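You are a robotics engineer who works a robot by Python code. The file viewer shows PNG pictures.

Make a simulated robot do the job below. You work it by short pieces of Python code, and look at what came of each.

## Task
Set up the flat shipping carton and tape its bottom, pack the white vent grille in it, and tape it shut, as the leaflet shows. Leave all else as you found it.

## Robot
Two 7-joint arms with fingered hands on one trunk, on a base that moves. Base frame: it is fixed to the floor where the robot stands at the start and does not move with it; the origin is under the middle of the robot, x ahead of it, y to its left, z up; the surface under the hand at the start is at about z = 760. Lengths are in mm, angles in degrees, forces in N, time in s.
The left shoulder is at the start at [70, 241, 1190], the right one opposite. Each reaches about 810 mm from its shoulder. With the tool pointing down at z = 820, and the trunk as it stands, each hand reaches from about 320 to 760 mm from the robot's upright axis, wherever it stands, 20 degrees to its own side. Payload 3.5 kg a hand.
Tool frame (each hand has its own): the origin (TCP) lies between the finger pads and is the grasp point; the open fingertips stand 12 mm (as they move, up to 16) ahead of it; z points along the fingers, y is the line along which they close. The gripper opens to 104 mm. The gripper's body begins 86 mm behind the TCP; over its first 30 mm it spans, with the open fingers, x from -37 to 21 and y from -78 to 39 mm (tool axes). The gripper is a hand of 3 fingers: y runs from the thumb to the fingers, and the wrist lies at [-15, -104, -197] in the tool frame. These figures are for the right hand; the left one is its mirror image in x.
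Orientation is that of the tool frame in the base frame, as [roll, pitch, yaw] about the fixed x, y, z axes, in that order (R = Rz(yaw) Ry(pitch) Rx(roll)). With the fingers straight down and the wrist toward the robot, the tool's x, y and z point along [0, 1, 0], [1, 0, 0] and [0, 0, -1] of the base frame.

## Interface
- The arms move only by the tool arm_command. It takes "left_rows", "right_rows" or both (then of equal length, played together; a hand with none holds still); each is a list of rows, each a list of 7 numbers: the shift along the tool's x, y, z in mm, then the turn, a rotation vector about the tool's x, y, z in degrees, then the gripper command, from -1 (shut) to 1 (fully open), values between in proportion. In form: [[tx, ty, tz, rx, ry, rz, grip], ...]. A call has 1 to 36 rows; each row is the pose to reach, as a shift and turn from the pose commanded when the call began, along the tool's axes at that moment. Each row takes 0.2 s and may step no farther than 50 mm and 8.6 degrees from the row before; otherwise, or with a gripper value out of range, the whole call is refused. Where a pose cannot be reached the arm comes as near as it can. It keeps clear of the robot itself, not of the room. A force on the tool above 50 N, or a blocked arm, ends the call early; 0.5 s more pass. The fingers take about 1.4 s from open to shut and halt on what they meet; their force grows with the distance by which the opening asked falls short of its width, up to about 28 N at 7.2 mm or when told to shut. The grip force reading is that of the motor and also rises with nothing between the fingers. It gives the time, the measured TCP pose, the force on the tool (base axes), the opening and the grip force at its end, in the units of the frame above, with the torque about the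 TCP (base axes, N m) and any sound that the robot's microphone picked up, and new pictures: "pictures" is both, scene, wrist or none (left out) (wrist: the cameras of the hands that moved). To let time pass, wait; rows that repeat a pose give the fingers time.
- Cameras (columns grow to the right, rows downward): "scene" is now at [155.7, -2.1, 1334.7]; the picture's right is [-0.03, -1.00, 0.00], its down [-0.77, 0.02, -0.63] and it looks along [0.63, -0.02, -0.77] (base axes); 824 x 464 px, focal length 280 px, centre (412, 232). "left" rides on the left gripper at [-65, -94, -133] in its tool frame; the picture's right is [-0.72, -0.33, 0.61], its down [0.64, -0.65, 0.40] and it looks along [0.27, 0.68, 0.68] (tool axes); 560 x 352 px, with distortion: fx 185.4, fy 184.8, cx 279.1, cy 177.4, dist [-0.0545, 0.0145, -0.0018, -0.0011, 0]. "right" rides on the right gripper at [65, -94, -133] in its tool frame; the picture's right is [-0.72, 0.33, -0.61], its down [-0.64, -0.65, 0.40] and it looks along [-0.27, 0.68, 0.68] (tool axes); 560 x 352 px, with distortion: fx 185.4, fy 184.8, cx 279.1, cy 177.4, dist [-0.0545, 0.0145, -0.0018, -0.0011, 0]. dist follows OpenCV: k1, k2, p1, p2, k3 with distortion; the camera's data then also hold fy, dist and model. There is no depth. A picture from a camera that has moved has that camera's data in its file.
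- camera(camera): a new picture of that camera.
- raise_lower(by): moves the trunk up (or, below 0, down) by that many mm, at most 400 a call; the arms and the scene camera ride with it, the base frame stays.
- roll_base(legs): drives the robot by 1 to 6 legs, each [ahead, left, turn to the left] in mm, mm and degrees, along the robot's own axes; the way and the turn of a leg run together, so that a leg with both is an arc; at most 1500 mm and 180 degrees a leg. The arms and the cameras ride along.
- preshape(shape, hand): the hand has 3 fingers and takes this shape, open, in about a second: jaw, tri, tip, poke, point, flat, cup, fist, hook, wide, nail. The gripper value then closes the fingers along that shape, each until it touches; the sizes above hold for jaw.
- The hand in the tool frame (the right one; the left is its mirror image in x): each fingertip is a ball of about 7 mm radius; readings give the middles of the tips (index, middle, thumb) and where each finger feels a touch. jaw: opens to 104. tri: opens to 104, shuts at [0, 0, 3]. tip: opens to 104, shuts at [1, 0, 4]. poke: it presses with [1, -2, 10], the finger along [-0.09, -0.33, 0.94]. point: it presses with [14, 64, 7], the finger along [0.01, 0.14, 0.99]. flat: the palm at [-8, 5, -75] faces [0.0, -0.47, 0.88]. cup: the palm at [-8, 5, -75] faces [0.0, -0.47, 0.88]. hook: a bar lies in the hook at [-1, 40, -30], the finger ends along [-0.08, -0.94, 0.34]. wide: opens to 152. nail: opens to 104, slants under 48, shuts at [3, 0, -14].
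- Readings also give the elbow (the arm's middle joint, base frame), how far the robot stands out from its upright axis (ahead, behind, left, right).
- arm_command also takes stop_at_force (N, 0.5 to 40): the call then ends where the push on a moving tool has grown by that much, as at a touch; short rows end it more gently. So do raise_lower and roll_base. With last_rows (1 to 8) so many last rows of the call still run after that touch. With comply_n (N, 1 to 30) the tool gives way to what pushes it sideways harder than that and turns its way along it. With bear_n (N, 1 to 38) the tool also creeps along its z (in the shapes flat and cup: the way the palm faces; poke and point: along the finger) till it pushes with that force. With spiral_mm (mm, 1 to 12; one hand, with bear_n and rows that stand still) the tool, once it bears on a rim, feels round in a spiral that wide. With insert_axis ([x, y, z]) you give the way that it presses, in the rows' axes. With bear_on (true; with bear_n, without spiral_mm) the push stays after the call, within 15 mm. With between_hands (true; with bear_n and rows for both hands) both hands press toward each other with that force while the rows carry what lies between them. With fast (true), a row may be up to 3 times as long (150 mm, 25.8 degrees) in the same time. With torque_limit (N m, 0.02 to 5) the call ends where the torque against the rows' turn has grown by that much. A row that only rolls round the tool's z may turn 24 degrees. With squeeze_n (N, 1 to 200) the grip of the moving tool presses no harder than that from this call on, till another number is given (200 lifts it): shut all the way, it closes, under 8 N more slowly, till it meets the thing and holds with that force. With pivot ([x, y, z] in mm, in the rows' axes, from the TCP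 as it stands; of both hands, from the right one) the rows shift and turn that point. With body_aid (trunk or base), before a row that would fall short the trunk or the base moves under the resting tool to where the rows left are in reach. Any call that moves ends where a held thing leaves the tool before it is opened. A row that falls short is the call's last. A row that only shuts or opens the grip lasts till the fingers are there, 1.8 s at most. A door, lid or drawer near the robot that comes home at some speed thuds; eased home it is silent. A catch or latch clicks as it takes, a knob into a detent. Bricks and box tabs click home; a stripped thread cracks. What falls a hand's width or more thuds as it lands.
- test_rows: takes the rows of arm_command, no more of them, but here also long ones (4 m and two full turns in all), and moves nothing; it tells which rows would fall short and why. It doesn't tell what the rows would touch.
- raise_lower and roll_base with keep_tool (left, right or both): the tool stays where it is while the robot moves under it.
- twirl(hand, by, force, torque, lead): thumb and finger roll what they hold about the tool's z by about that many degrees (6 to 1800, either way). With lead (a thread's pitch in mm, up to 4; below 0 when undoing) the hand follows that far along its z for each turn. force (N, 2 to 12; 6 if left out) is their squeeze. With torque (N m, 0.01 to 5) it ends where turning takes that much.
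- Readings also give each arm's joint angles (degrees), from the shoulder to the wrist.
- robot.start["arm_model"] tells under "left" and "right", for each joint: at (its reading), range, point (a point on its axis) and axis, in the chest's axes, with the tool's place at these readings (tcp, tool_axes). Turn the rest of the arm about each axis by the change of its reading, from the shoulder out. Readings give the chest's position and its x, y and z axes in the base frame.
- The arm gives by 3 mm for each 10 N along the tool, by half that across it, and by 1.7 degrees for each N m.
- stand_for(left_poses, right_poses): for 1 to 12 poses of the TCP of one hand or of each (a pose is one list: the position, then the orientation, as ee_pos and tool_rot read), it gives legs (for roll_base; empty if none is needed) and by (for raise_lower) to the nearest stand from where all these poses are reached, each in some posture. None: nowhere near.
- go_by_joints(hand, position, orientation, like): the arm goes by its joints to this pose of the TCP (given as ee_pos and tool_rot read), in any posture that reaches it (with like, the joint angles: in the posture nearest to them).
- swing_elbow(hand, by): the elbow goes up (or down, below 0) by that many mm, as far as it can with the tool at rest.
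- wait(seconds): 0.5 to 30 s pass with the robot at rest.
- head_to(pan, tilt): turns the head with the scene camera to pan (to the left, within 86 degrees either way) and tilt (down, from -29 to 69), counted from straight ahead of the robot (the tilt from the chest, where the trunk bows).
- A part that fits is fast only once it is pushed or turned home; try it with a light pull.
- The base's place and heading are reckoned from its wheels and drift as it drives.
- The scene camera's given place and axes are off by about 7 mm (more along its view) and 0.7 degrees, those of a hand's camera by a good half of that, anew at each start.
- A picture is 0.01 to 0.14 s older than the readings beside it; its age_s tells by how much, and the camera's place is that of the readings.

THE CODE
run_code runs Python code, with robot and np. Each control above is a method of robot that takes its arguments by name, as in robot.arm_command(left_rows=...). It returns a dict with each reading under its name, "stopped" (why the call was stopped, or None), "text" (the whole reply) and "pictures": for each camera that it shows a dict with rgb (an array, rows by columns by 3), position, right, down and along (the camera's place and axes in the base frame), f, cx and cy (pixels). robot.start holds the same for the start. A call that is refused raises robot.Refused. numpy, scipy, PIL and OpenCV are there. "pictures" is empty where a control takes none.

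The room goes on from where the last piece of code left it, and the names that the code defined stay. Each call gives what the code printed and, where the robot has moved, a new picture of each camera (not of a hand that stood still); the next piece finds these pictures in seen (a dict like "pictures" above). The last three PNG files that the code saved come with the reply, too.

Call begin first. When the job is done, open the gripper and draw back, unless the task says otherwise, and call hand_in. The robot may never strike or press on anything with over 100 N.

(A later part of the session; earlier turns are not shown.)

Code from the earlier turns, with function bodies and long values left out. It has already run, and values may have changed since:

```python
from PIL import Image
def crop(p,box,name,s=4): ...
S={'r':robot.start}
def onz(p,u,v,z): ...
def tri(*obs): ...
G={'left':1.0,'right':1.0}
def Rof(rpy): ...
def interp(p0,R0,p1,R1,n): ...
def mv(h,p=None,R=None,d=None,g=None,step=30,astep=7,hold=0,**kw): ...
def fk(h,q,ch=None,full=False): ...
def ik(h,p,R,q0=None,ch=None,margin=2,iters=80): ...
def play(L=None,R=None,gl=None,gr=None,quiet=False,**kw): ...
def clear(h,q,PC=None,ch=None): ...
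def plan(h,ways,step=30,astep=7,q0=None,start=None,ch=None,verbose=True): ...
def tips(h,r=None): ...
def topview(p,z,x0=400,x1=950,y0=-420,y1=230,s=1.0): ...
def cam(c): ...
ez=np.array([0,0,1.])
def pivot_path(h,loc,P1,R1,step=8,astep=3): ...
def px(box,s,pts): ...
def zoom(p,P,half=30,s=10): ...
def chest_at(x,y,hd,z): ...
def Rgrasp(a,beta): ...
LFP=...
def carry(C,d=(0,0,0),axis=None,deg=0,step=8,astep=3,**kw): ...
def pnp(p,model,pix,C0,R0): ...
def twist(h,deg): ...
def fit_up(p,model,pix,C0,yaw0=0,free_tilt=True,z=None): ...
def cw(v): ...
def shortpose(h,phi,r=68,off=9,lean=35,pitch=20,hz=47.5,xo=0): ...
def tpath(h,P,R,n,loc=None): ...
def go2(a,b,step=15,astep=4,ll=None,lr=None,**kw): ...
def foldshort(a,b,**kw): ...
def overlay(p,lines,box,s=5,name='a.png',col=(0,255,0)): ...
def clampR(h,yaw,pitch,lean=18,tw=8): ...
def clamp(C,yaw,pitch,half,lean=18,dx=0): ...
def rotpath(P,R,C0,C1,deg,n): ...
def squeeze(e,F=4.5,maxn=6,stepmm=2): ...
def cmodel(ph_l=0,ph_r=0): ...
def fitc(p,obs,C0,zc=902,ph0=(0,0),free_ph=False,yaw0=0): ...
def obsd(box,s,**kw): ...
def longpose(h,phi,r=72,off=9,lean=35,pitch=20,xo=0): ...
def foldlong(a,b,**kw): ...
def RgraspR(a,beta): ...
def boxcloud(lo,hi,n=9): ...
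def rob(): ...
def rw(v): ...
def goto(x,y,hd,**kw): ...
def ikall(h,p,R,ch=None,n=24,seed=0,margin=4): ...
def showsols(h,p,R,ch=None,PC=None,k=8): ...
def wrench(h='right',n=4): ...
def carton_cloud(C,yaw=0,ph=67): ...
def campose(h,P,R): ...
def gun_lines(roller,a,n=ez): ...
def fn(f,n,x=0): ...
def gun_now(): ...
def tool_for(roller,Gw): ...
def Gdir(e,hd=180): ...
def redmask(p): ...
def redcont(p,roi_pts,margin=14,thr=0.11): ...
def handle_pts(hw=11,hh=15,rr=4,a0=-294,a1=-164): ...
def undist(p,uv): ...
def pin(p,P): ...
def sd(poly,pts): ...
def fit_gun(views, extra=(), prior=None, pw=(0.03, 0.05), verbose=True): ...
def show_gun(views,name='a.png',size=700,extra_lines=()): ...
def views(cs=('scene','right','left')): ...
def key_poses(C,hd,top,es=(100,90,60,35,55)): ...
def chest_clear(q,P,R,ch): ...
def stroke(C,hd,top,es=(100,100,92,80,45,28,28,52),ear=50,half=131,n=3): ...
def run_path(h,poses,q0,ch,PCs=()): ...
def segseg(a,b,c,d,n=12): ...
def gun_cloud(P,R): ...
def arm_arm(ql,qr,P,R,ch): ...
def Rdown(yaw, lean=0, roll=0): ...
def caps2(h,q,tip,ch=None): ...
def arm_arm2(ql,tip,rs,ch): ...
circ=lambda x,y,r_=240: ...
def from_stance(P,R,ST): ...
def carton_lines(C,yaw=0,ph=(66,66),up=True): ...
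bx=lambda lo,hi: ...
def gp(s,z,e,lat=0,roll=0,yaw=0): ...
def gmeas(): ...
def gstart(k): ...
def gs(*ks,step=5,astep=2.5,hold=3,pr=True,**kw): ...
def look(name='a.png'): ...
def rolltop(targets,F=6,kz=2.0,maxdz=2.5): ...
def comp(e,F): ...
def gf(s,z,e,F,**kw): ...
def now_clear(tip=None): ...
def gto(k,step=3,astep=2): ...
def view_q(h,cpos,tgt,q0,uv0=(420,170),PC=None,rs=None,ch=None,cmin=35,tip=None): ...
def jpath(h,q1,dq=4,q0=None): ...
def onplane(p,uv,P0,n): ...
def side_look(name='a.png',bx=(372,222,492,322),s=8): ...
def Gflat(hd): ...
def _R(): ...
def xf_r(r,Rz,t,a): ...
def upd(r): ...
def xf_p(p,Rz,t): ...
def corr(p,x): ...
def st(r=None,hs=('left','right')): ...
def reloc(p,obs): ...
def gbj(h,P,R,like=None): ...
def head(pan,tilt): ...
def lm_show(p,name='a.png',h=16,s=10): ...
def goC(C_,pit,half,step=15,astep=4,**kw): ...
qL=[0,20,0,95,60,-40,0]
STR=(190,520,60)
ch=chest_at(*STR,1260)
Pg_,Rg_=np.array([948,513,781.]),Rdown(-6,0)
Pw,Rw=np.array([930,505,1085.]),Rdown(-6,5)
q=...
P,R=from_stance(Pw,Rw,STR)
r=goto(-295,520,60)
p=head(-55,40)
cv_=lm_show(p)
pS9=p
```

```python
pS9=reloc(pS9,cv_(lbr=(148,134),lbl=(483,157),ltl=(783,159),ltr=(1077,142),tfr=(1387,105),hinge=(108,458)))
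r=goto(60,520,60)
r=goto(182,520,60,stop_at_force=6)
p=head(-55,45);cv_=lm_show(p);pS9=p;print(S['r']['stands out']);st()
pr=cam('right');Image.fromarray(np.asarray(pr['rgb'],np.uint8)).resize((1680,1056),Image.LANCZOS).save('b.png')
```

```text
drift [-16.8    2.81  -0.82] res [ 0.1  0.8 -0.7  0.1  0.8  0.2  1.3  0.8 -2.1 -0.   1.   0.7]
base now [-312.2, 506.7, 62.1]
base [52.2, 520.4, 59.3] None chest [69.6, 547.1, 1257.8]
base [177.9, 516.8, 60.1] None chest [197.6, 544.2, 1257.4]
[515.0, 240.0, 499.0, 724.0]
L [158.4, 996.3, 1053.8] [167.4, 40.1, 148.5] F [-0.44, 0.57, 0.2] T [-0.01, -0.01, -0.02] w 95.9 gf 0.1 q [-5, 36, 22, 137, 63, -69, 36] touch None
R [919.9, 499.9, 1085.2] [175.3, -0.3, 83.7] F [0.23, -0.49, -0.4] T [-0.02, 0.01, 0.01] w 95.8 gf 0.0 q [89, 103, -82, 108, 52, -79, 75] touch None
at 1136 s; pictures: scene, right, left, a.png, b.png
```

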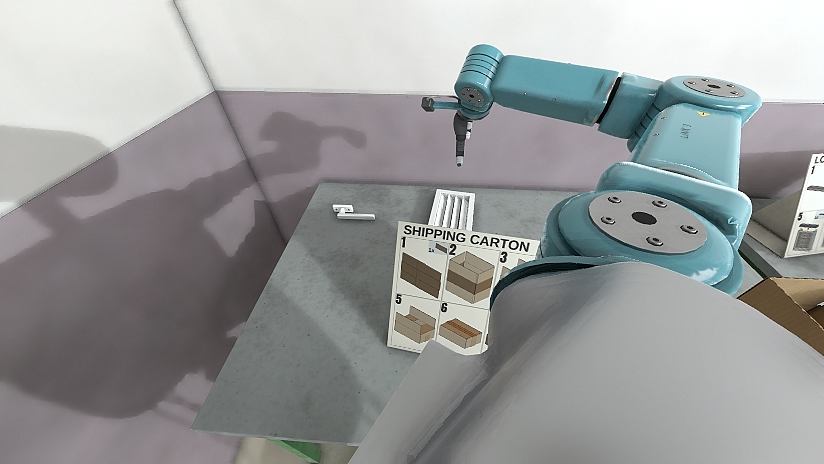

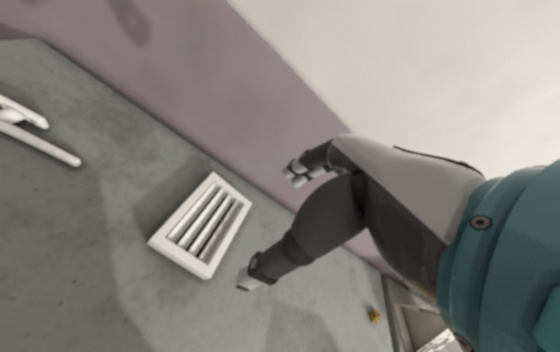

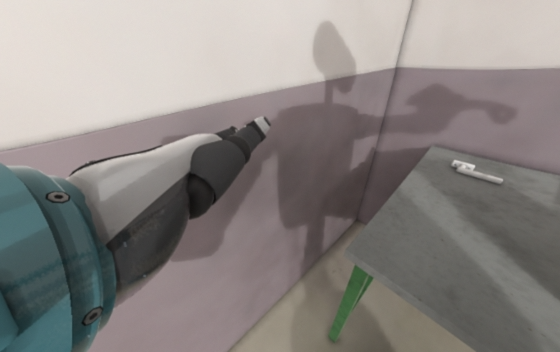

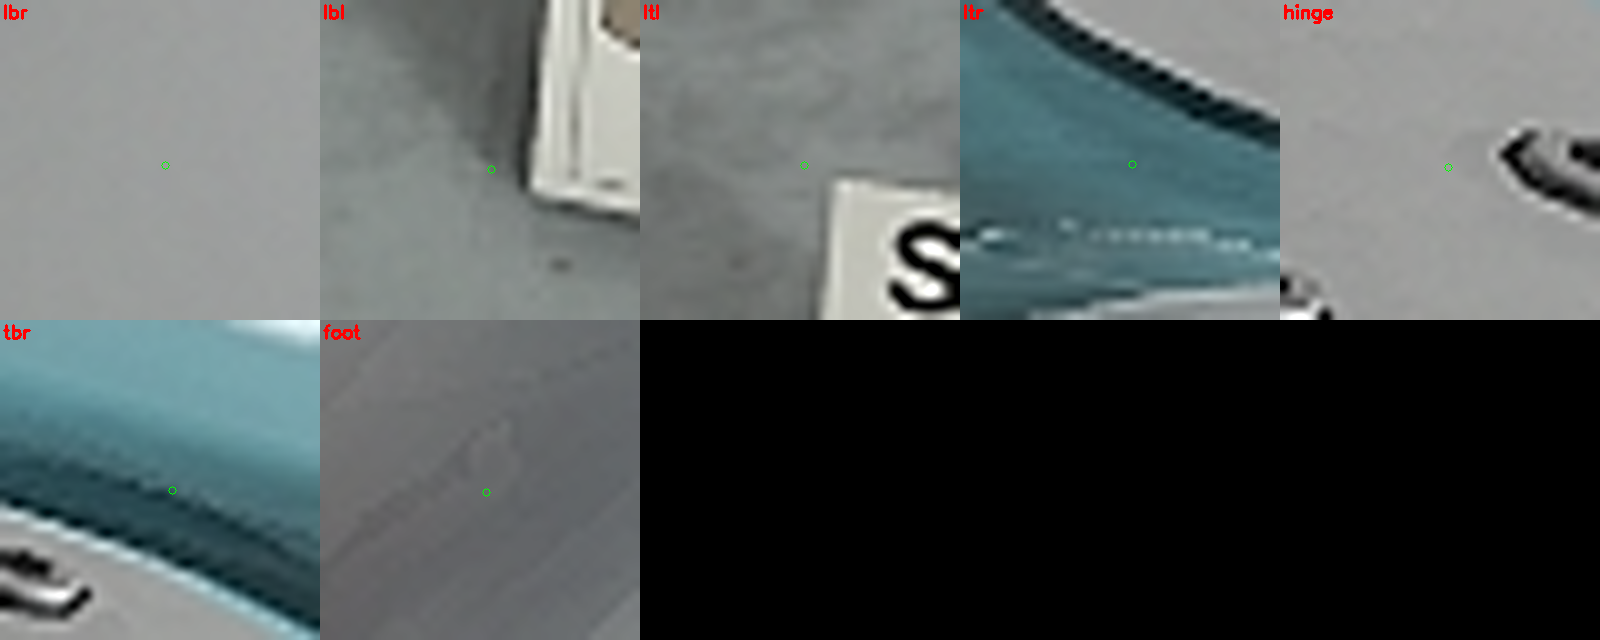

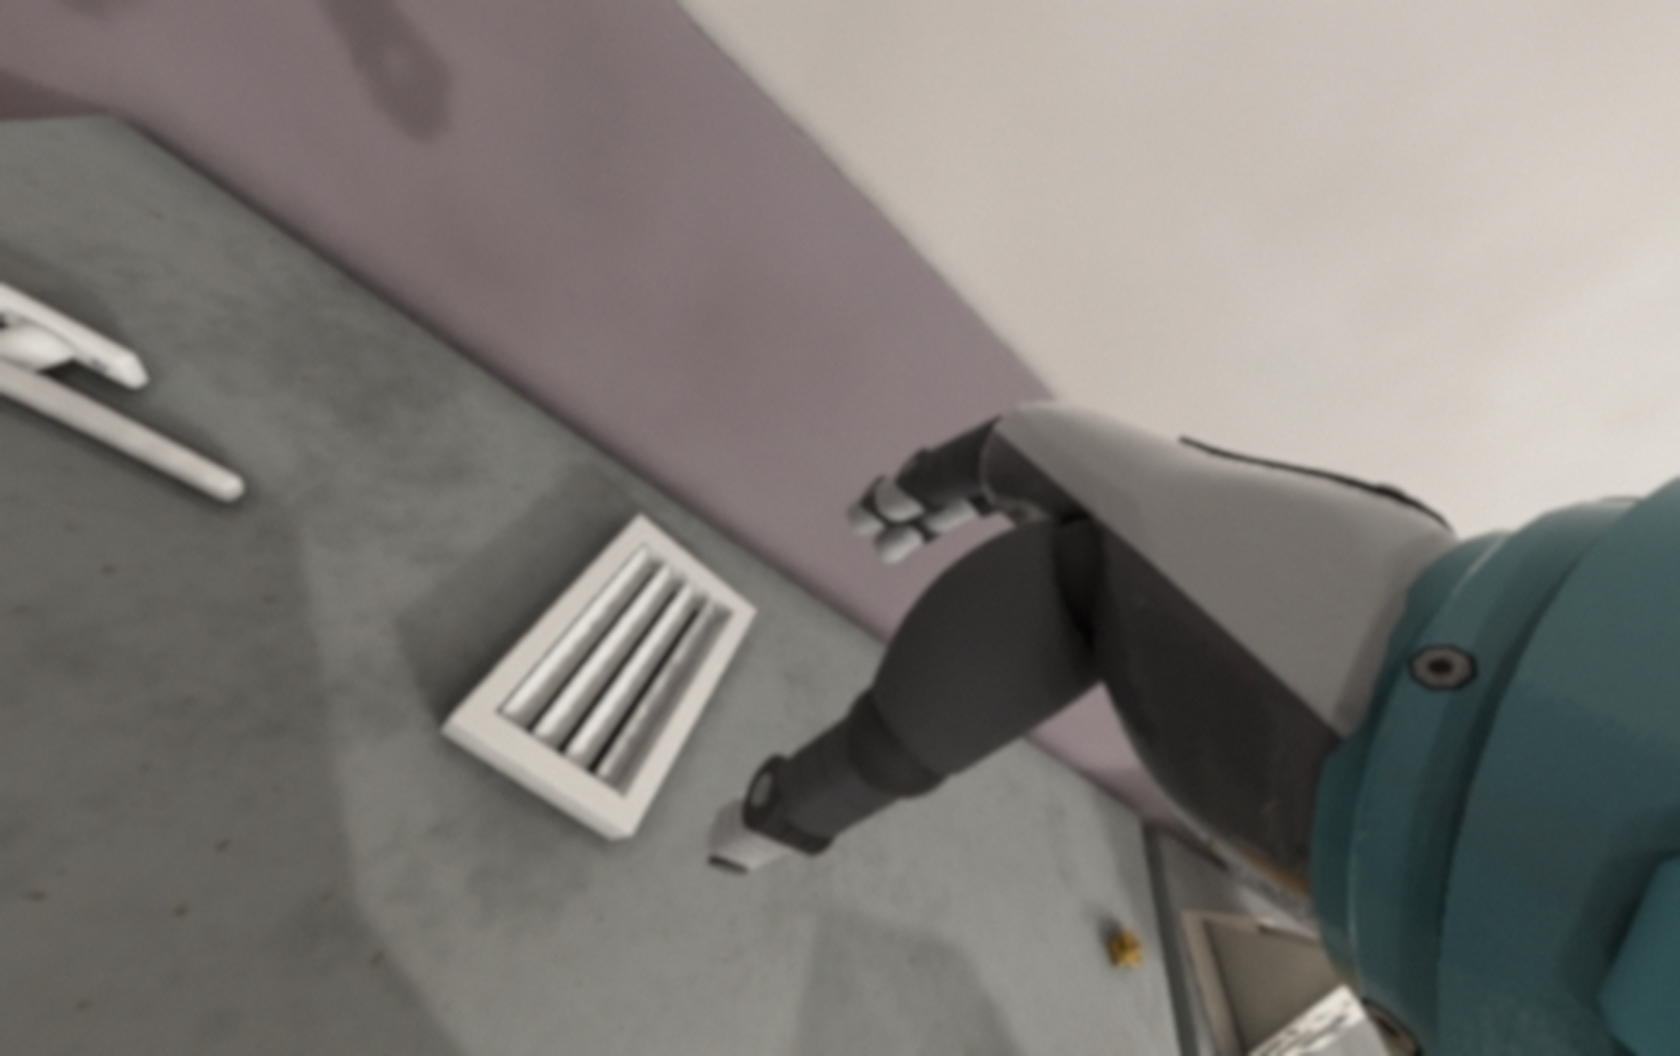

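```python
pS9=reloc(pS9,cv_(lbl=(533,192),ltl=(834,180)))
pr1=cam('right')
def safe(h,ways,PC=None,cmin=25,step=20,astep=5,chunk=3,**kw):
    pl=plan(h,ways,step=step,astep=astep,verbose=False);worst=(999,)
    for i in range(0,len(pl),chunk):
        q=S['r'][h+'_joint angles'];w=(999,)
        for P,R in pl[i:i+chunk]: q,e=ik(h,P,R,q);w=min(w,clear(h,q,PC))
        if w[0]<cmin: print('halt, would be',w,'at',pl[i][0].round());return False
        r=play(**{h[0].upper():pl[i:i+chunk]},quiet=True,**kw);worst=min(worst,clear(h,r[h+'_joint angles'],PC))
        if r['stopped'] or r['off']: return False
    print('ok',worst,np.round(r[h+'_joint angles']),np.round(r[h+'_elbow']));return True
safe('right',[([935,510,950],Rdown(-6,0))]);pr2=cam('right')
safe('right',[([935,505,850],Rdown(-6,0))]);pr3=cam('right')
Image.fromarray(np.asarray(pr3['rgb'],np.uint8)).crop((60,60,420,352)).resize((1440,1168),Image.LANCZOS).save('b.png')
crop(pr2,(100,110,300,310),'a.png',6)
```

```text
drift [-12.6   25.8   -1.52] res [ 0. -0. -0.  0.]
base now [179.0, 537.7, 58.58]
ok (124, 'cam') [ 78.  95. -95.  96.  49. -58.  84.] [ 674.  295. 1252.]
ok (67, 'fore') [  68.   85. -102.   85.   41.  -44.  100.] [ 692.  336. 1228.]
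at 1146 s; pictures: scene, right, b.png, a.png
```

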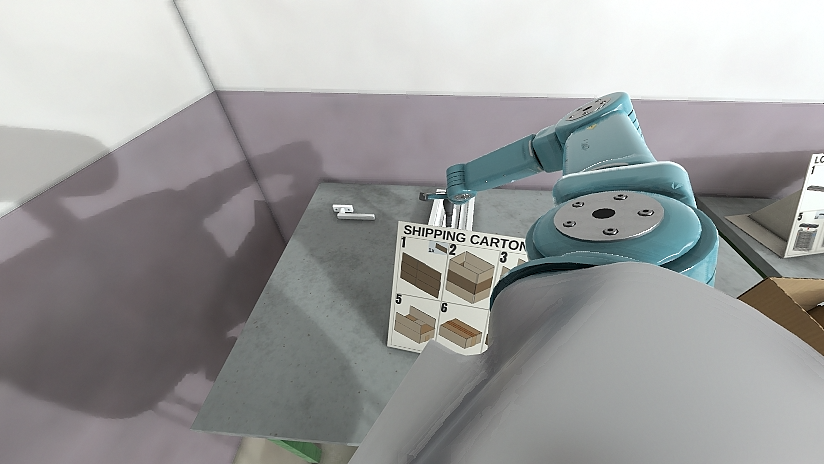

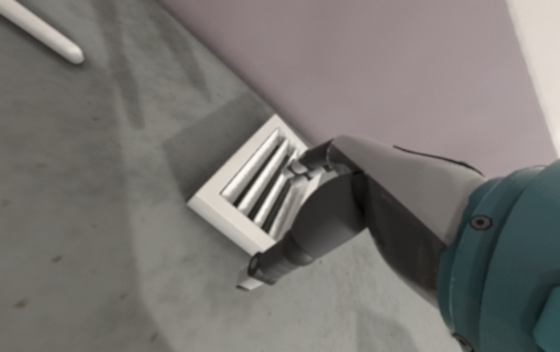

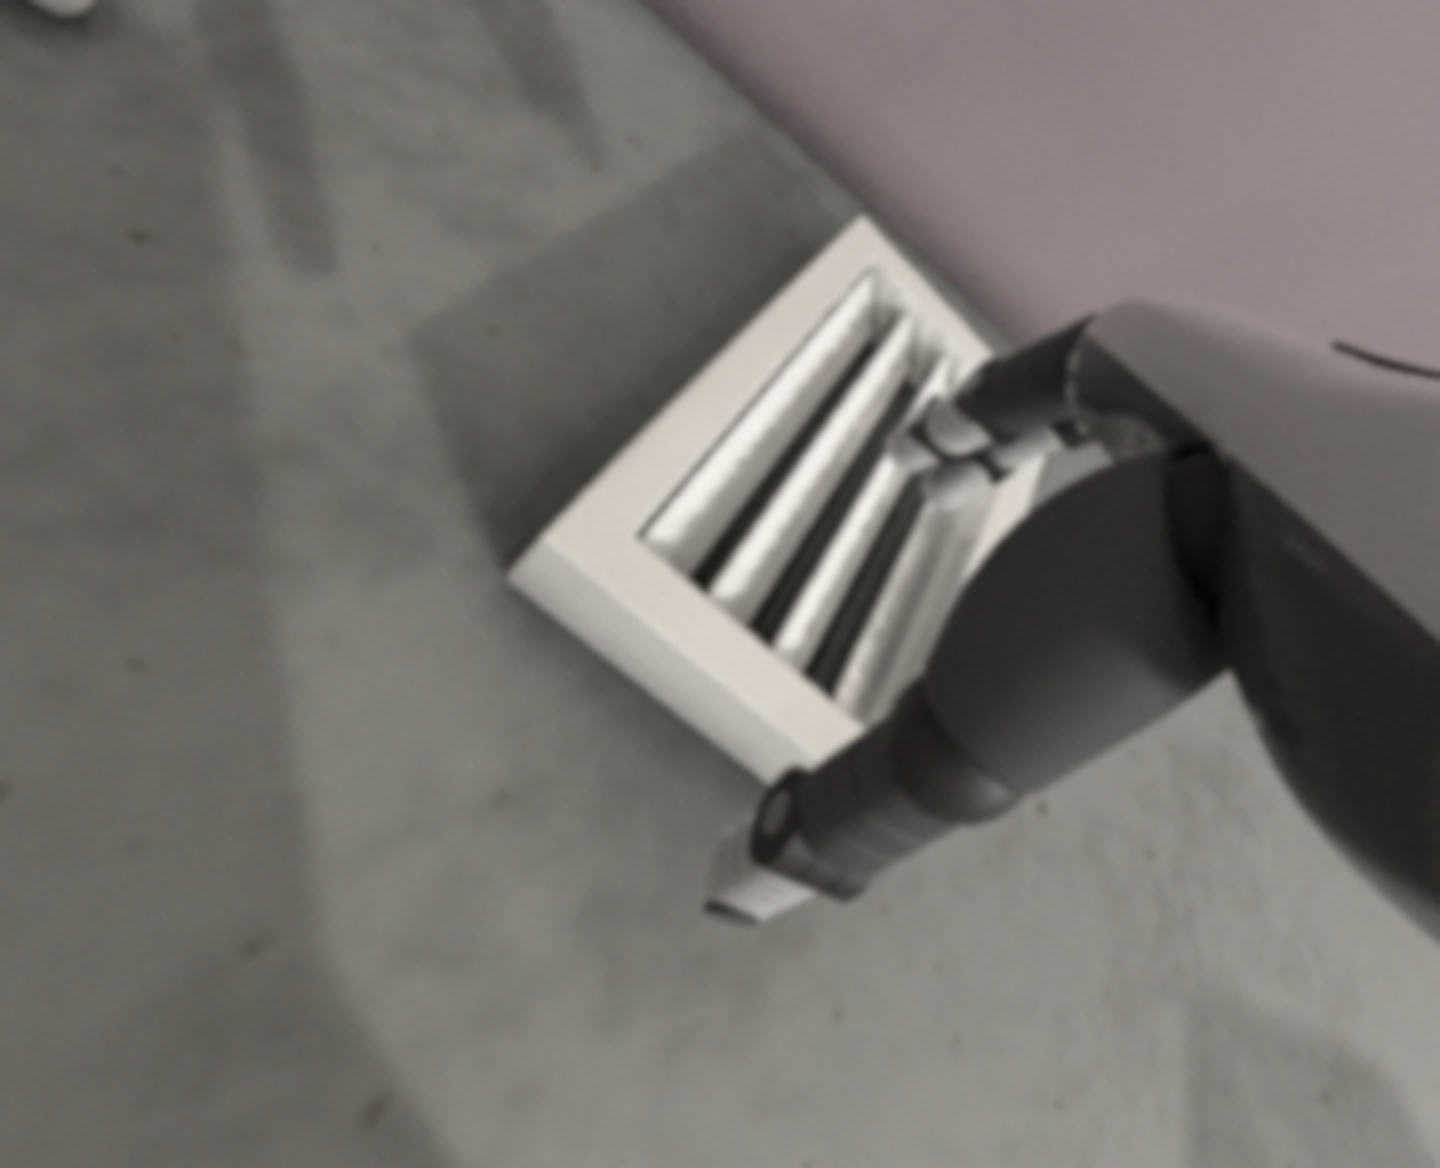

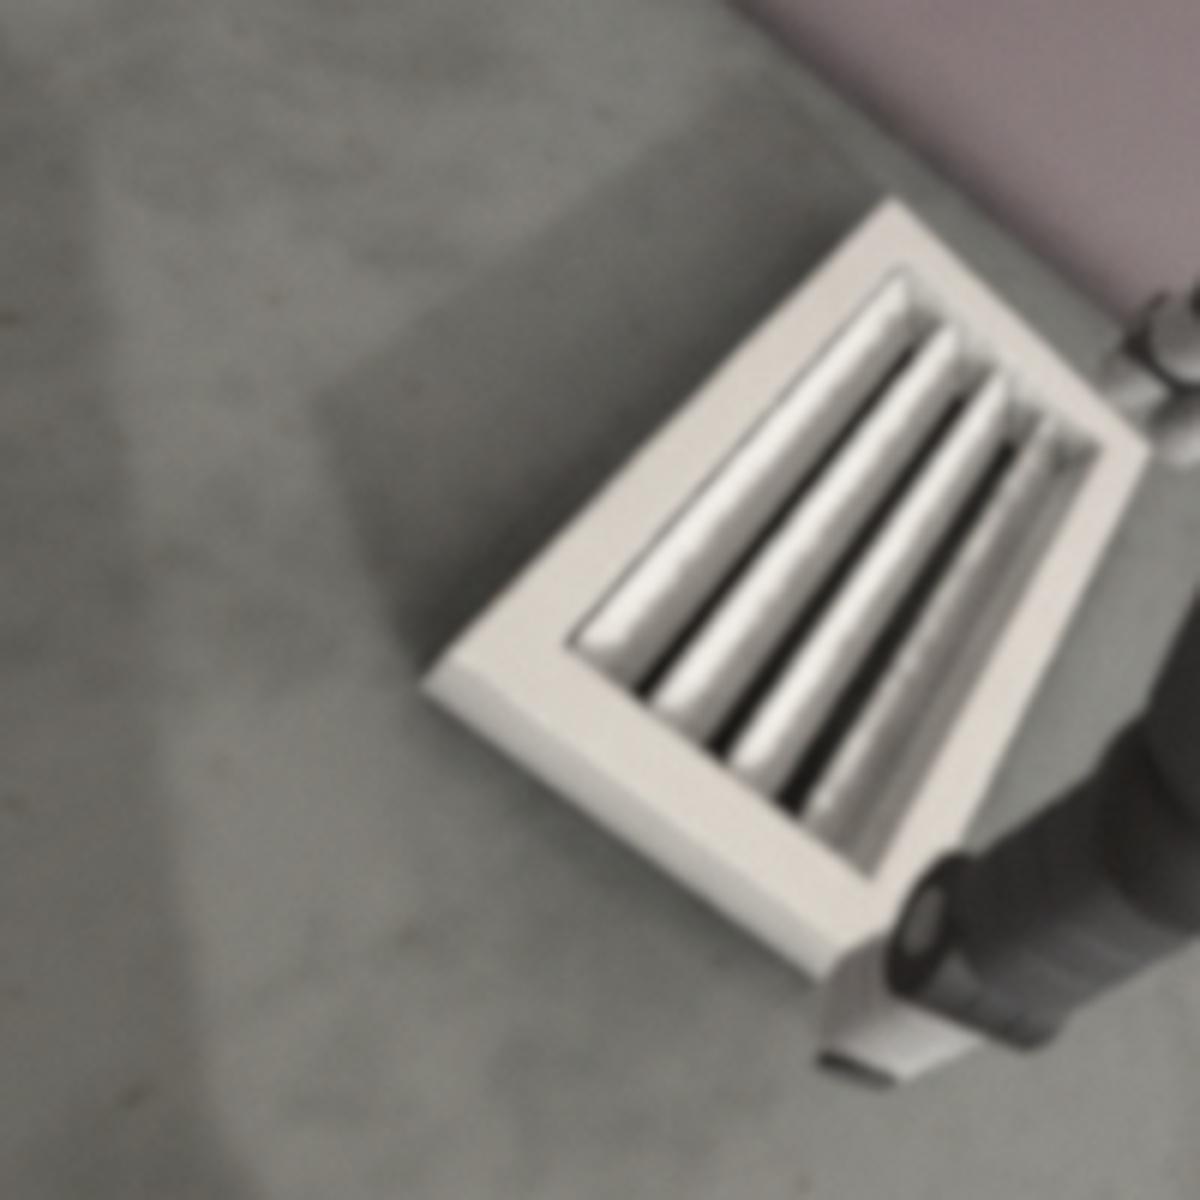

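```python
a1=obsd((0,0),3,fl=(640,513),fr=(757,610),nr=(632,830),nl=(453,714),inl=(497,712),nlb=(441,730))
a2=obsd((100,110),6,fl=(893,197),fr=(1150,450),nr=(845,948),nl=(457,655),inl=(565,644),inr=(872,882),ifl=(902,265),ifr=(1103,445),nlb=(420,686),nrb=(820,982),l1=(597,637),l2=(668,708),l3=(742,763),l4=(812,810),f1=(900,283),f2=(950,328),f3=(1000,375),f4=(1050,420))
a3=obsd((60,60),4,fl=(862,214),nl=(550,535),inl=(637,537),nlb=(507,577),l1=(660,538),l2=(722,597),l3=(785,650),l4=(843,695))
for k in a2:
    o=[(p_,*a[k]) for p_,a in ((pr1,a1),(pr2,a2),(pr3,a3)) if k in a]
    print(k,tri(*o) if len(o)>1 else '',onz(pr2,*a2[k],789).round(1))
print(tri((pS9,*px((0,0),1,[(437,189)])[0]),(pr2,*a2['fl'])),tri((pS9,475,193),(pr2,*a2['fr'])))
Image.fromarray(topview(pr2,789,900,1200,390,620,4)).save('a.png')
```

```text
fl (array([1153.2,  539.8,  796.3]), [0.2, 0.7, 0.9]) [1160.8  538.   789. ]
fr (array([1133.1,  399.5,  793.8]), [0.2, 0.2]) [1137.9  396.6  789. ]
nr (array([945.5, 392.7, 674.3]), [1.0, 1.0]) [918.8 446.3 789. ]
nl (array([937.9, 571.9, 796.4]), [1.4, 1.7, 0.4]) [938.6 570.8 789. ]
inl (array([951.9, 551.5, 794.7]), [0.7, 0.3, 1.0]) [953.9 550.6 789. ]
inr  [937.3 445.7 789. ]
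ifl  [1135.2  522.3  789. ]
ifr  [1124.2  418.3  789. ]
nlb (array([936.5, 572.8, 761.5]), [0.6, 0.6, 0.7]) [928.3 573.6 789. ]
nrb  [908.6 449.6 789. ]
l1 (array([961. , 544.6, 785.6]), [0.3, 0.3]) [959.6 544.7 789. ]
l2 (array([952. , 520.5, 791.3]), [0.8, 0.8]) [952.4 519.3 789. ]
l3 (array([948.9, 495. , 790.1]), [0.3, 0.3]) [949.1 494.5 789. ]
l4 (array([946.4, 470.9, 790.3]), [0.2, 0.2]) [947.  470.5 789. ]
f1  [1127.3  519.7  789. ]
f2  [1124.5  495.2  789. ]
f3  [1120.8  469.7  789. ]
f4  [1117.9  443.7  789. ]
(array([1168.4,  537.3,  781.5]), [0.5, 0.5]) (array([1131.5,  400.7,  795.5]), [0.0, 0.0])
at 1146 s; pictures: a.png
```

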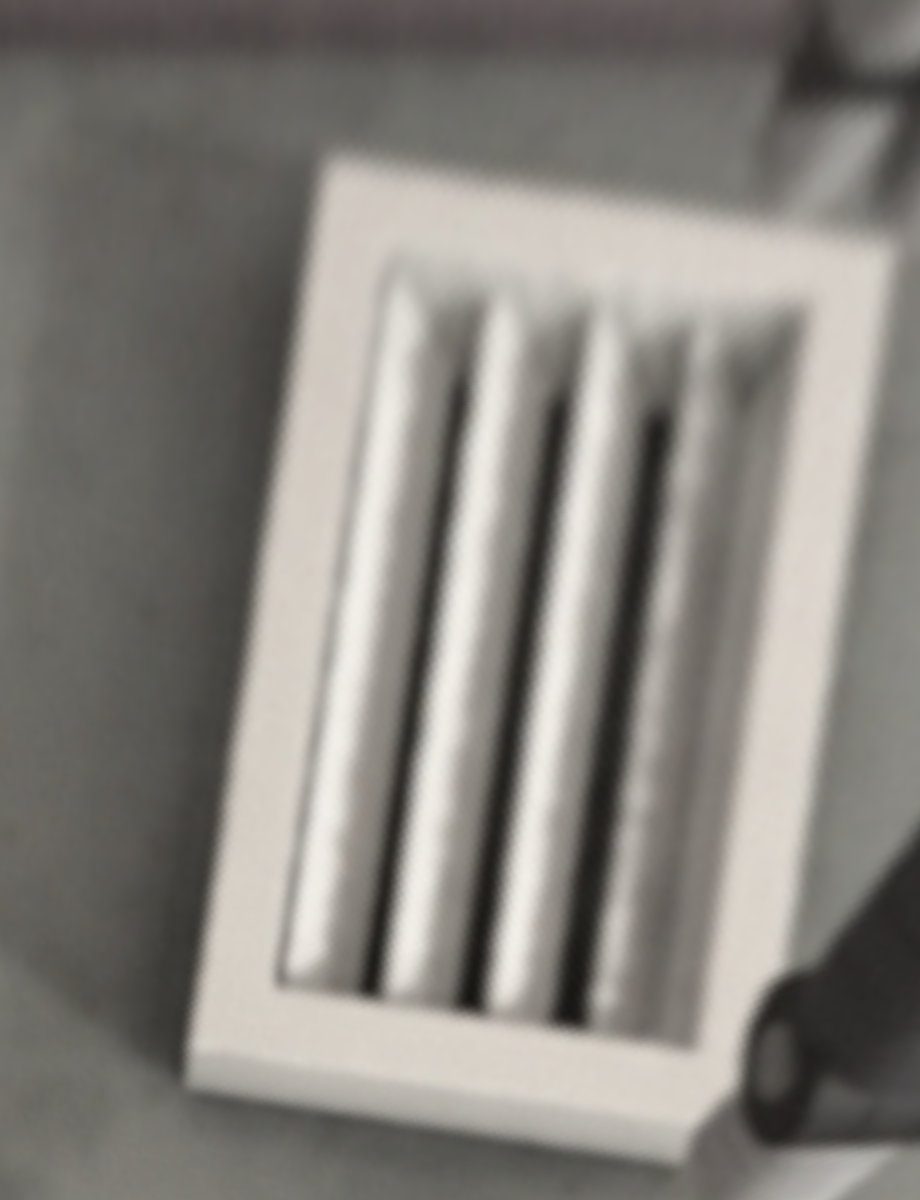

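```python
GY=-8.5;gx_=Rof([0,0,GY])[:,0];gy_=Rof([0,0,GY])[:,1];GC=np.array([937.5,572,795.5])+109*gx_-70.5*gy_;print(GC)
r=upd(robot.preshape(shape='tip',hand='right'));G['right']=1
RGp=Rdown(GY,0);Pn=GC-100*gx_+5*gy_
r=mv('right',Pn+[0,0,35],RGp,g=0.0,step=10,hold=3);print(r['right_fingertips'],clear('right',r['right_joint angles']))
print(((tips('right')-GC)@np.stack([gx_,gy_,ez],1)).round(1))
r=upd(robot.swing_elbow(hand='right',by=25));print(r['right_elbow'],clear('right',r['right_joint angles']),r['right_joint angles'])
pr4=cam('right');crop(pr4,(170,110,350,310),'a.png',6)
```

```text
[1034.88  486.16  795.5 ]
R [934.9, 506.4, 831.0] [180.0, 0.3, 81.27] F [-0.01, 0.32, -0.16] T [0.01, -0.01, 0.02] w 47.9 gf 0.0 q [65, 82, -103, 82, 40, -44, 104] touch None
[[0.5, 29.7, 4.3], [-8.7, -3.8, -47.9], [-0.2, -32.0, 3.1]] (58, 'fore')
[[ -72.2    5.6   31.2]
 [-105.7   -3.2   83.4]
 [-133.9    5.1   32.4]]
[703.3, 371.6, 1237.3] (62, 'fore') [99.8, 78.3, -145.4, 81.9, 41.6, -39.3, 112.4]
at 1153 s; pictures: scene, right, a.png
```

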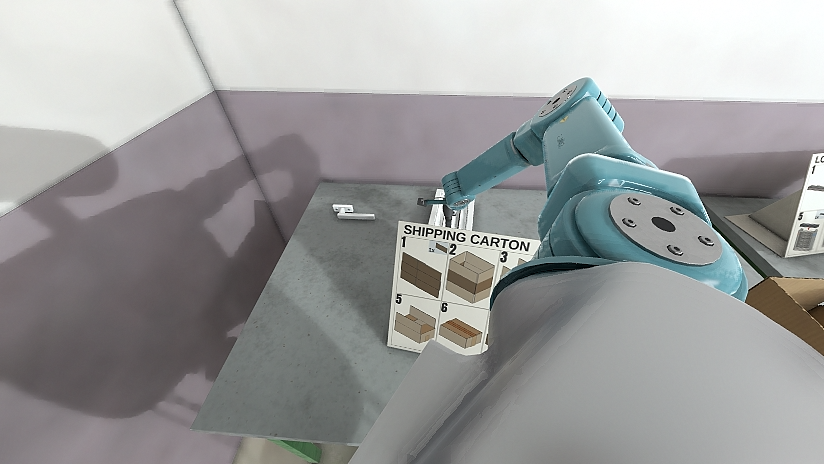

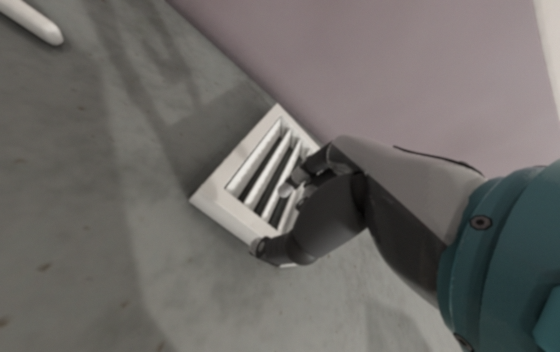

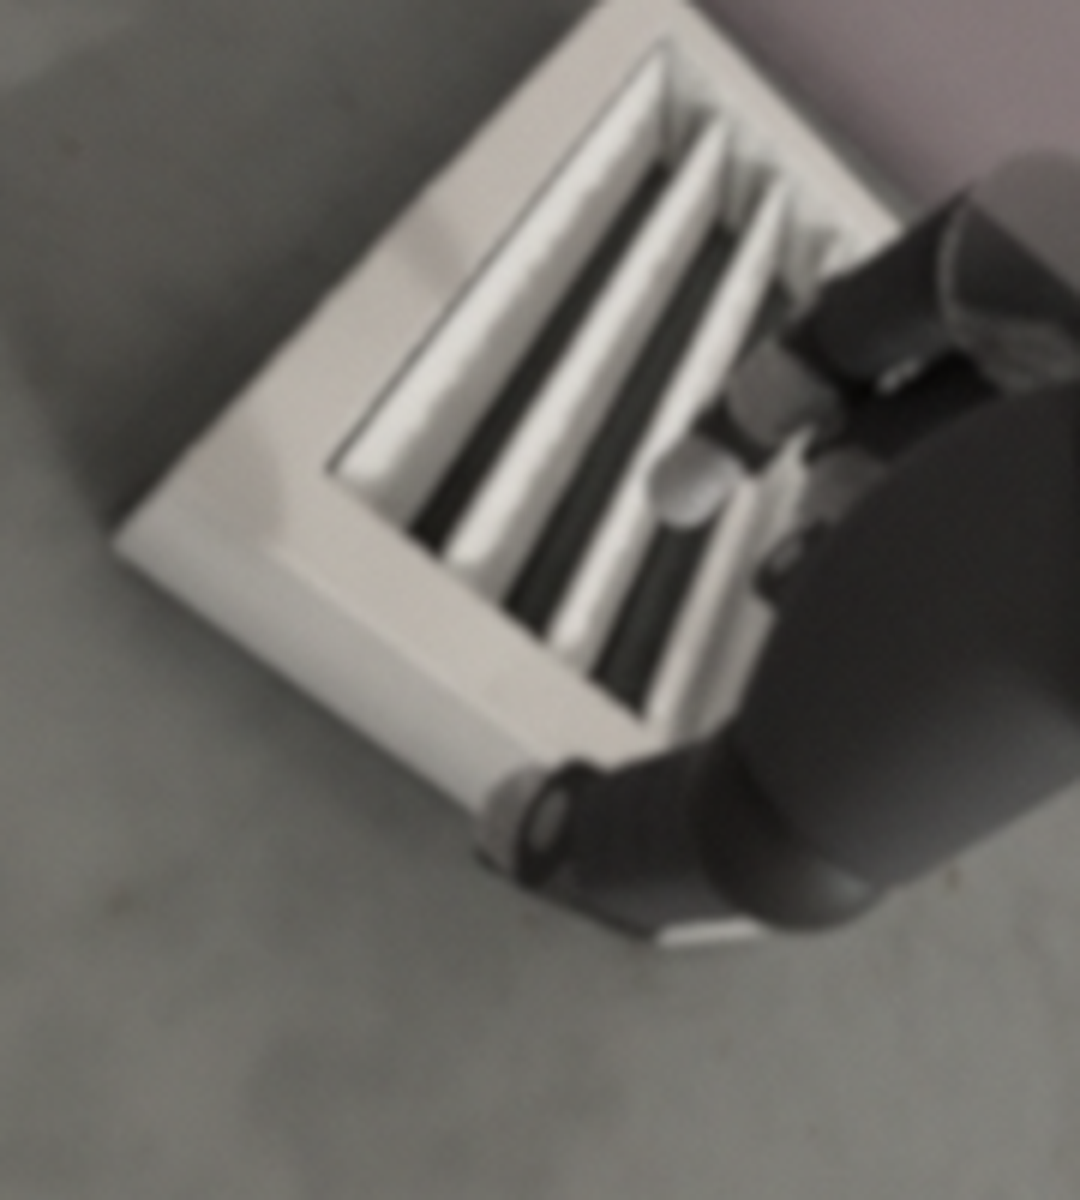

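```python
GB=np.stack([gx_,gy_,ez],1)
def gt(): return ((tips('right')-GC)@GB).round(1).tolist()
r=mv('right',Pn+[0,0,15]+2*gy_,RGp,step=6,quiet=True)
r=mv('right',d=[0,0,-35],step=2.5,quiet=True,stop_at_force=2.0)
print(gt(),clear('right',r['right_joint angles']));F,T=wrench('right',2);print(F@GB,S['r'].get('right_touch'))
pr4=cam('right');crop(pr4,(170,110,350,310),'a.png',6)
```

```text
OFF right [ 0.8 -1.2 11. ] 0.1
STOPPED: stopped in row 12 (right hand): the force on the tool changed by as much as was asked; the commanded pose now lies on the row's line, as far along as the tool got
R [940.3, 507.7, 786.2] [180.0, -0.1, 81.27] F [-0.56, -1.12, 0.0] T [-0.04, -0.02, -0.06] w 51.8 gf 0.0 q [74, 74, -123, 72, 39, -36, 114] touch [[2.7, 35.6, 11.5], None, None]
   stopped in row 12 (right hand) : the force on the tool changed by as much as was asked; the commanded pose now lies on the row's line, as far along as the tool got
[[-63.6, 7.0, -13.6], [-100.2, -1.9, 37.2], [-130.4, 7.8, -12.1]] (43, 'fore')
[ 0.38 -1.32  1.37] [[2.8, 35.8, 13.6], None, None]
at 1158 s; pictures: scene, right, a.png
```

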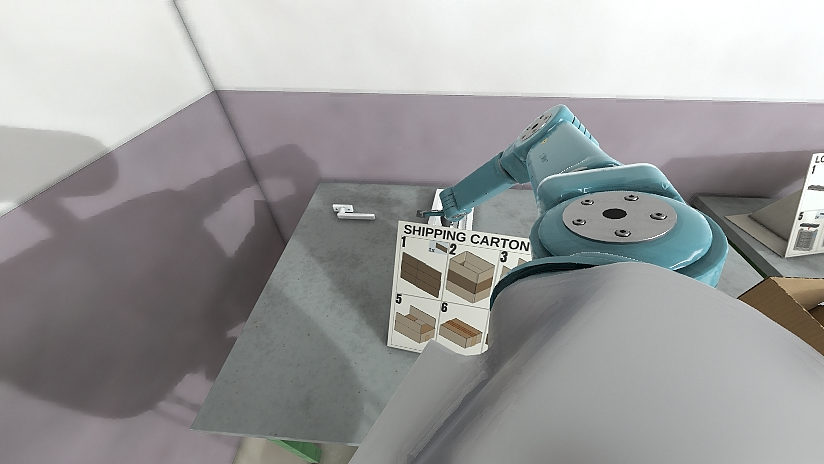

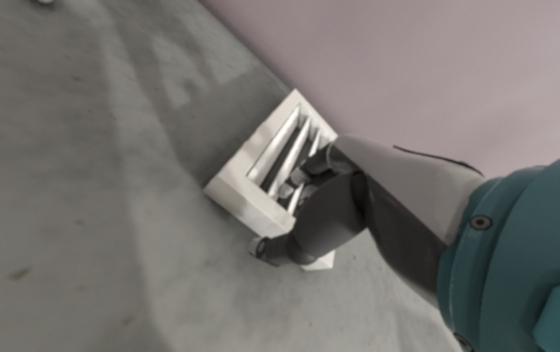

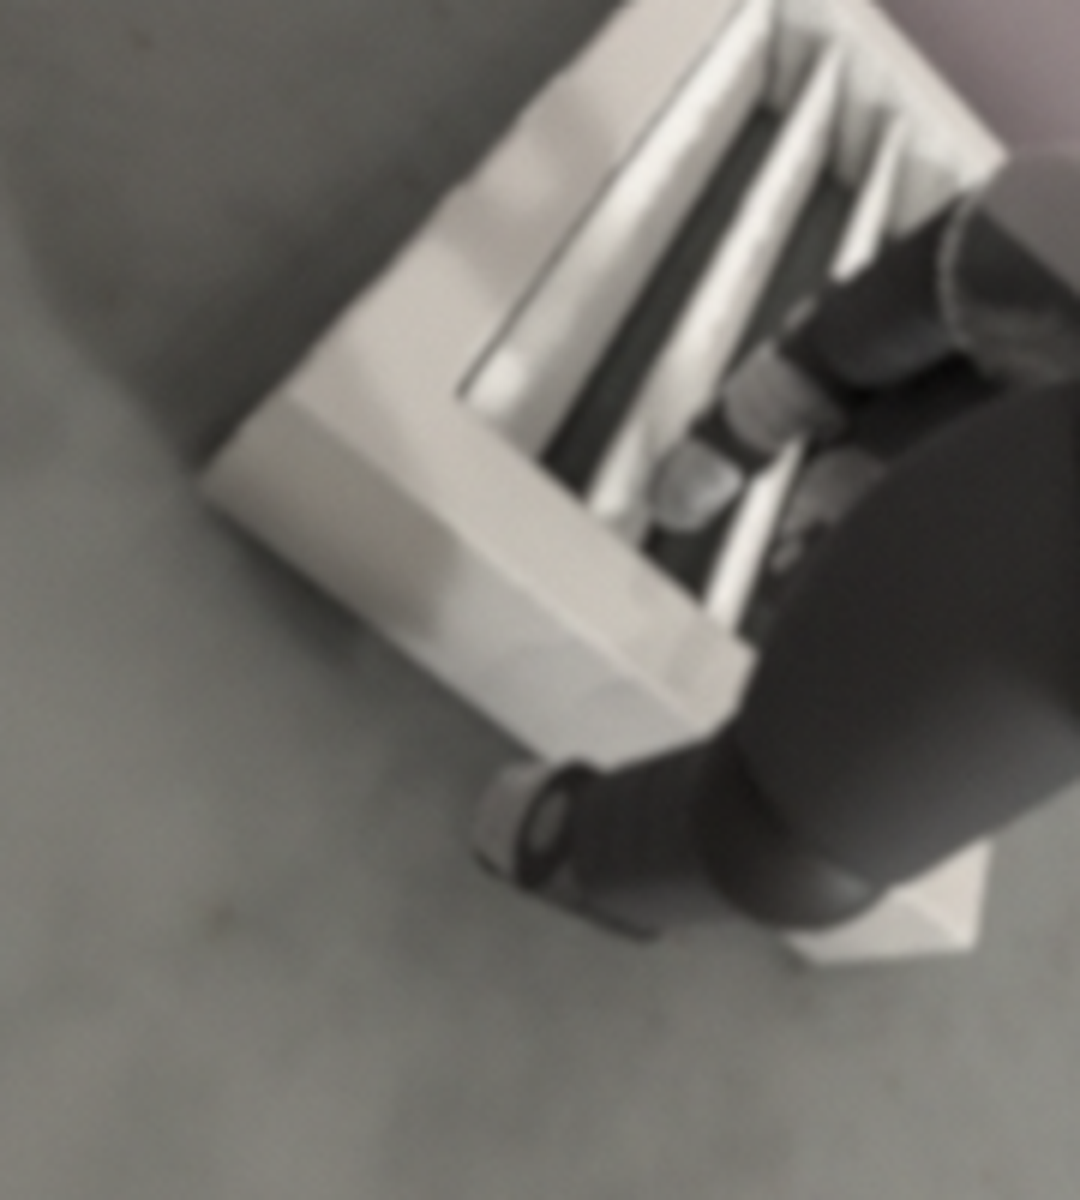

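```python
FOOT=np.array([[x_+(y_-215)*0.119,y_,z_] for y_ in np.linspace(215,635,10) for x_,z_ in ((709,762),(690,800),(670,850),(655,900))])
LF2=np.r_[LFP,FOOT];q0=np.array(S['r']['right_joint angles'])
for xc in (980,950,920,890):
  for yc in (480,400):
    out=[]
    for q_ in (q0,[75,70,-120,60,90,-40,120],[75,70,-120,60,60,-60,160],[60,50,-90,50,110,-60,120],[75,70,-120,60,120,-60,60]):
        q,e=ik('right',[xc,yc,786],Rdown(GY+90,-18),q_,margin=4)
        if e<1: out.append((clear('right',q,LF2),q.round().tolist()))
    print(xc,yc,max(out) if out else None)
for xn in (900,860,820):
  for lean in (-10,-25):
    q,e=ik('right',[xn,490,790],Rdown(GY,lean),q0,margin=4);print('drag',xn,lean,q.round(),round(e,1),clear('right',q,LF2))
```

```text
980 480 None
980 400 None
950 480 None
950 400 None
920 480 ((72, 'fore'), [71.0, 64.0, -140.0, 33.0, 2.0, 47.0, 86.0])
920 400 ((57, 'fore'), [57.0, 66.0, -138.0, 22.0, 16.0, 56.0, 76.0])
890 480 ((84, 'fore'), [81.0, 72.0, -141.0, 53.0, -11.0, 35.0, 92.0])
890 400 ((83, 'fore'), [74.0, 76.0, -142.0, 48.0, 2.0, 41.0, 77.0])
drag 900 -10 [  78.   80. -125.   78.   55.  -34.   98.] 0.3 (51, 'fore')
drag 900 -25 [  76.   75. -123.   60.  103.  -36.   53.] 0.0 (80, 'fore')
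drag 860 -10 [  77.   84. -124.   89.   44.  -39.  109.] 0.0 (24, 'fore')
drag 860 -25 [  80.   81. -125.   75.   87.  -35.   69.] 0.0 (65, 'fore')
drag 820 -10 [  76.   87. -123.   99.   36.  -44.  117.] 0.1 (-7, 'fore')
drag 820 -25 [  80.   85. -125.   87.   73.  -37.   82.] 0.0 (30, 'thumb')
at 1158 s; pictures: none, as the robot has not moved
```

```python
loc=np.array(S['r']['right_fingertips'][0]);T0=tips('right')[0]
pl=pivot_path('right',loc,T0+[0,0,2]-1.5*gy_-10*gx_,Rdown(GY,-23),step=3,astep=3)
r=play(R=pl,quiet=True,stop_at_force=4);print(gt(),clear('right',r['right_joint angles'],LF2))
for k in range(7):
    r=mv('right',d=-17.5*np.array([1,0,0.]),step=5,hold=2,quiet=True);c=clear('right',r['right_joint angles'],LF2)
    print(tips('right')[0].round(),r['right_mean force'],r.get('right_touch'),c)
    if c[0]<30 or np.linalg.norm(r['right_mean force'])>6: break
pr4=cam('right');Image.fromarray(np.asarray(pr4['rgb'],np.uint8)).resize((1120,704),Image.LANCZOS).save('a.png')
```

```text
[[-74.5, 6.2, -11.2], [-87.9, -2.8, 48.6], [-135.0, 6.6, 14.9]] (83, 'fore')
[942. 505. 783.] [1.05, -0.13, -0.3] [[-0.7, 30.3, 3.8], None, None] (83, 'fore')
[926. 504. 784.] [1.4, 0.0, 0.48] [[-0.6, 29.4, 5.4], None, None] (79, 'fore')
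[909. 504. 784.] [0.88, -0.06, 0.2] [[-1.7, 29.7, 3.5], None, None] (72, 'fore')
[890. 504. 785.] [1.57, -0.64, -0.08] [[0.0, 27.7, 6.4], None, None] (64, 'fore')
[874. 503. 784.] [1.24, 0.33, 0.64] [[-1.7, 29.5, 3.6], None, None] (54, 'fore')
[858. 503. 784.] [1.32, -0.08, 1.23] [[-1.3, 28.2, 4.8], None, None] (40, 'thumb')
[839. 504. 784.] [1.07, 0.33, 0.17] [[-2.7, 30.1, 3.1], None, None] (27, 'thumb')
at 1170 s; pictures: scene, right, a.png
```

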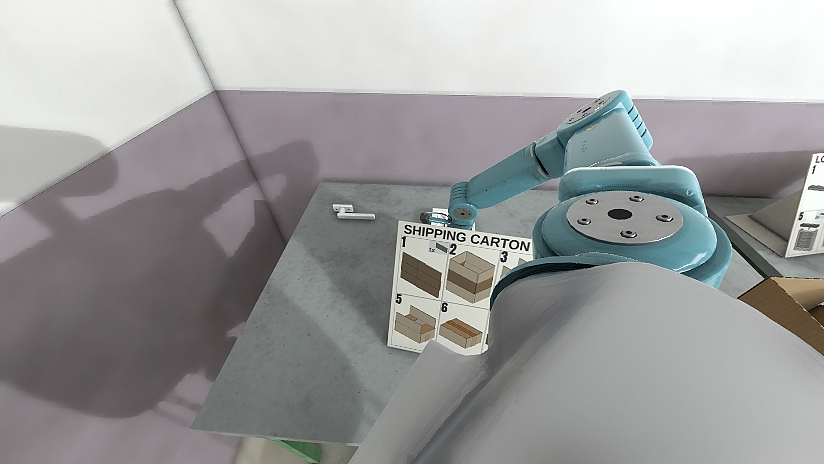

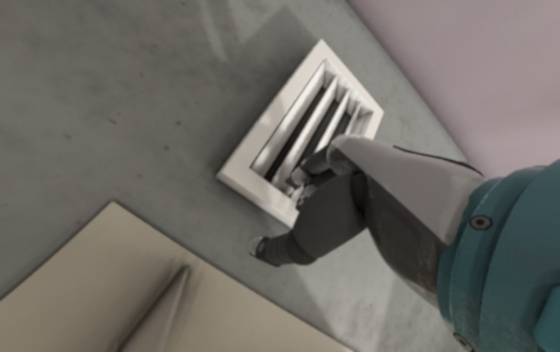

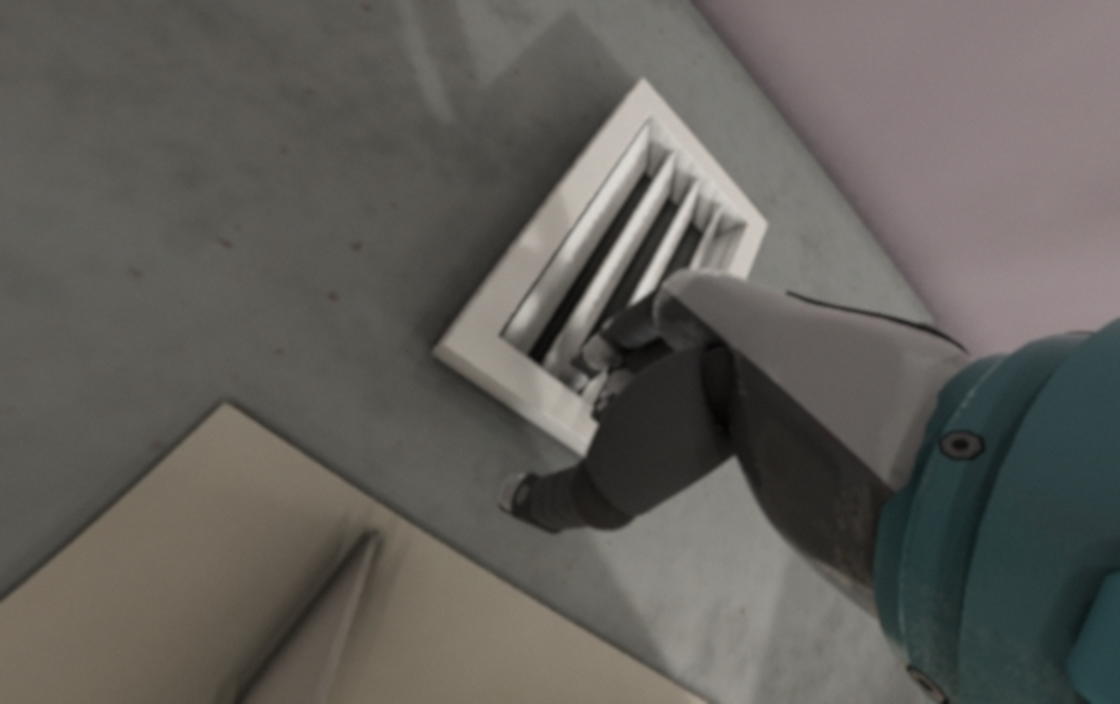

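```python
r=mv('right',d=[14,0,2],step=4,quiet=True);r=mv('right',d=[10,4,45],step=5,quiet=True,stop_at_force=4)
r=mv('right',d=[25,-20,70],step=15,quiet=True);print(clear('right',r['right_joint angles'],LF2))
pr5=cam('right');Image.fromarray(np.asarray(pr5['rgb'],np.uint8)).crop((0,40,400,352)).resize((1600,1248),Image.LANCZOS).save('a.png')
print([onz(pr4,u/2,v/2,762).round() for u,v in ((227,402),(375,533))])
```

```text
(108, 'thumb')
[array([759., 629., 762.]), array([734., 547., 762.])]
at 1175 s; pictures: scene, right, a.png
```

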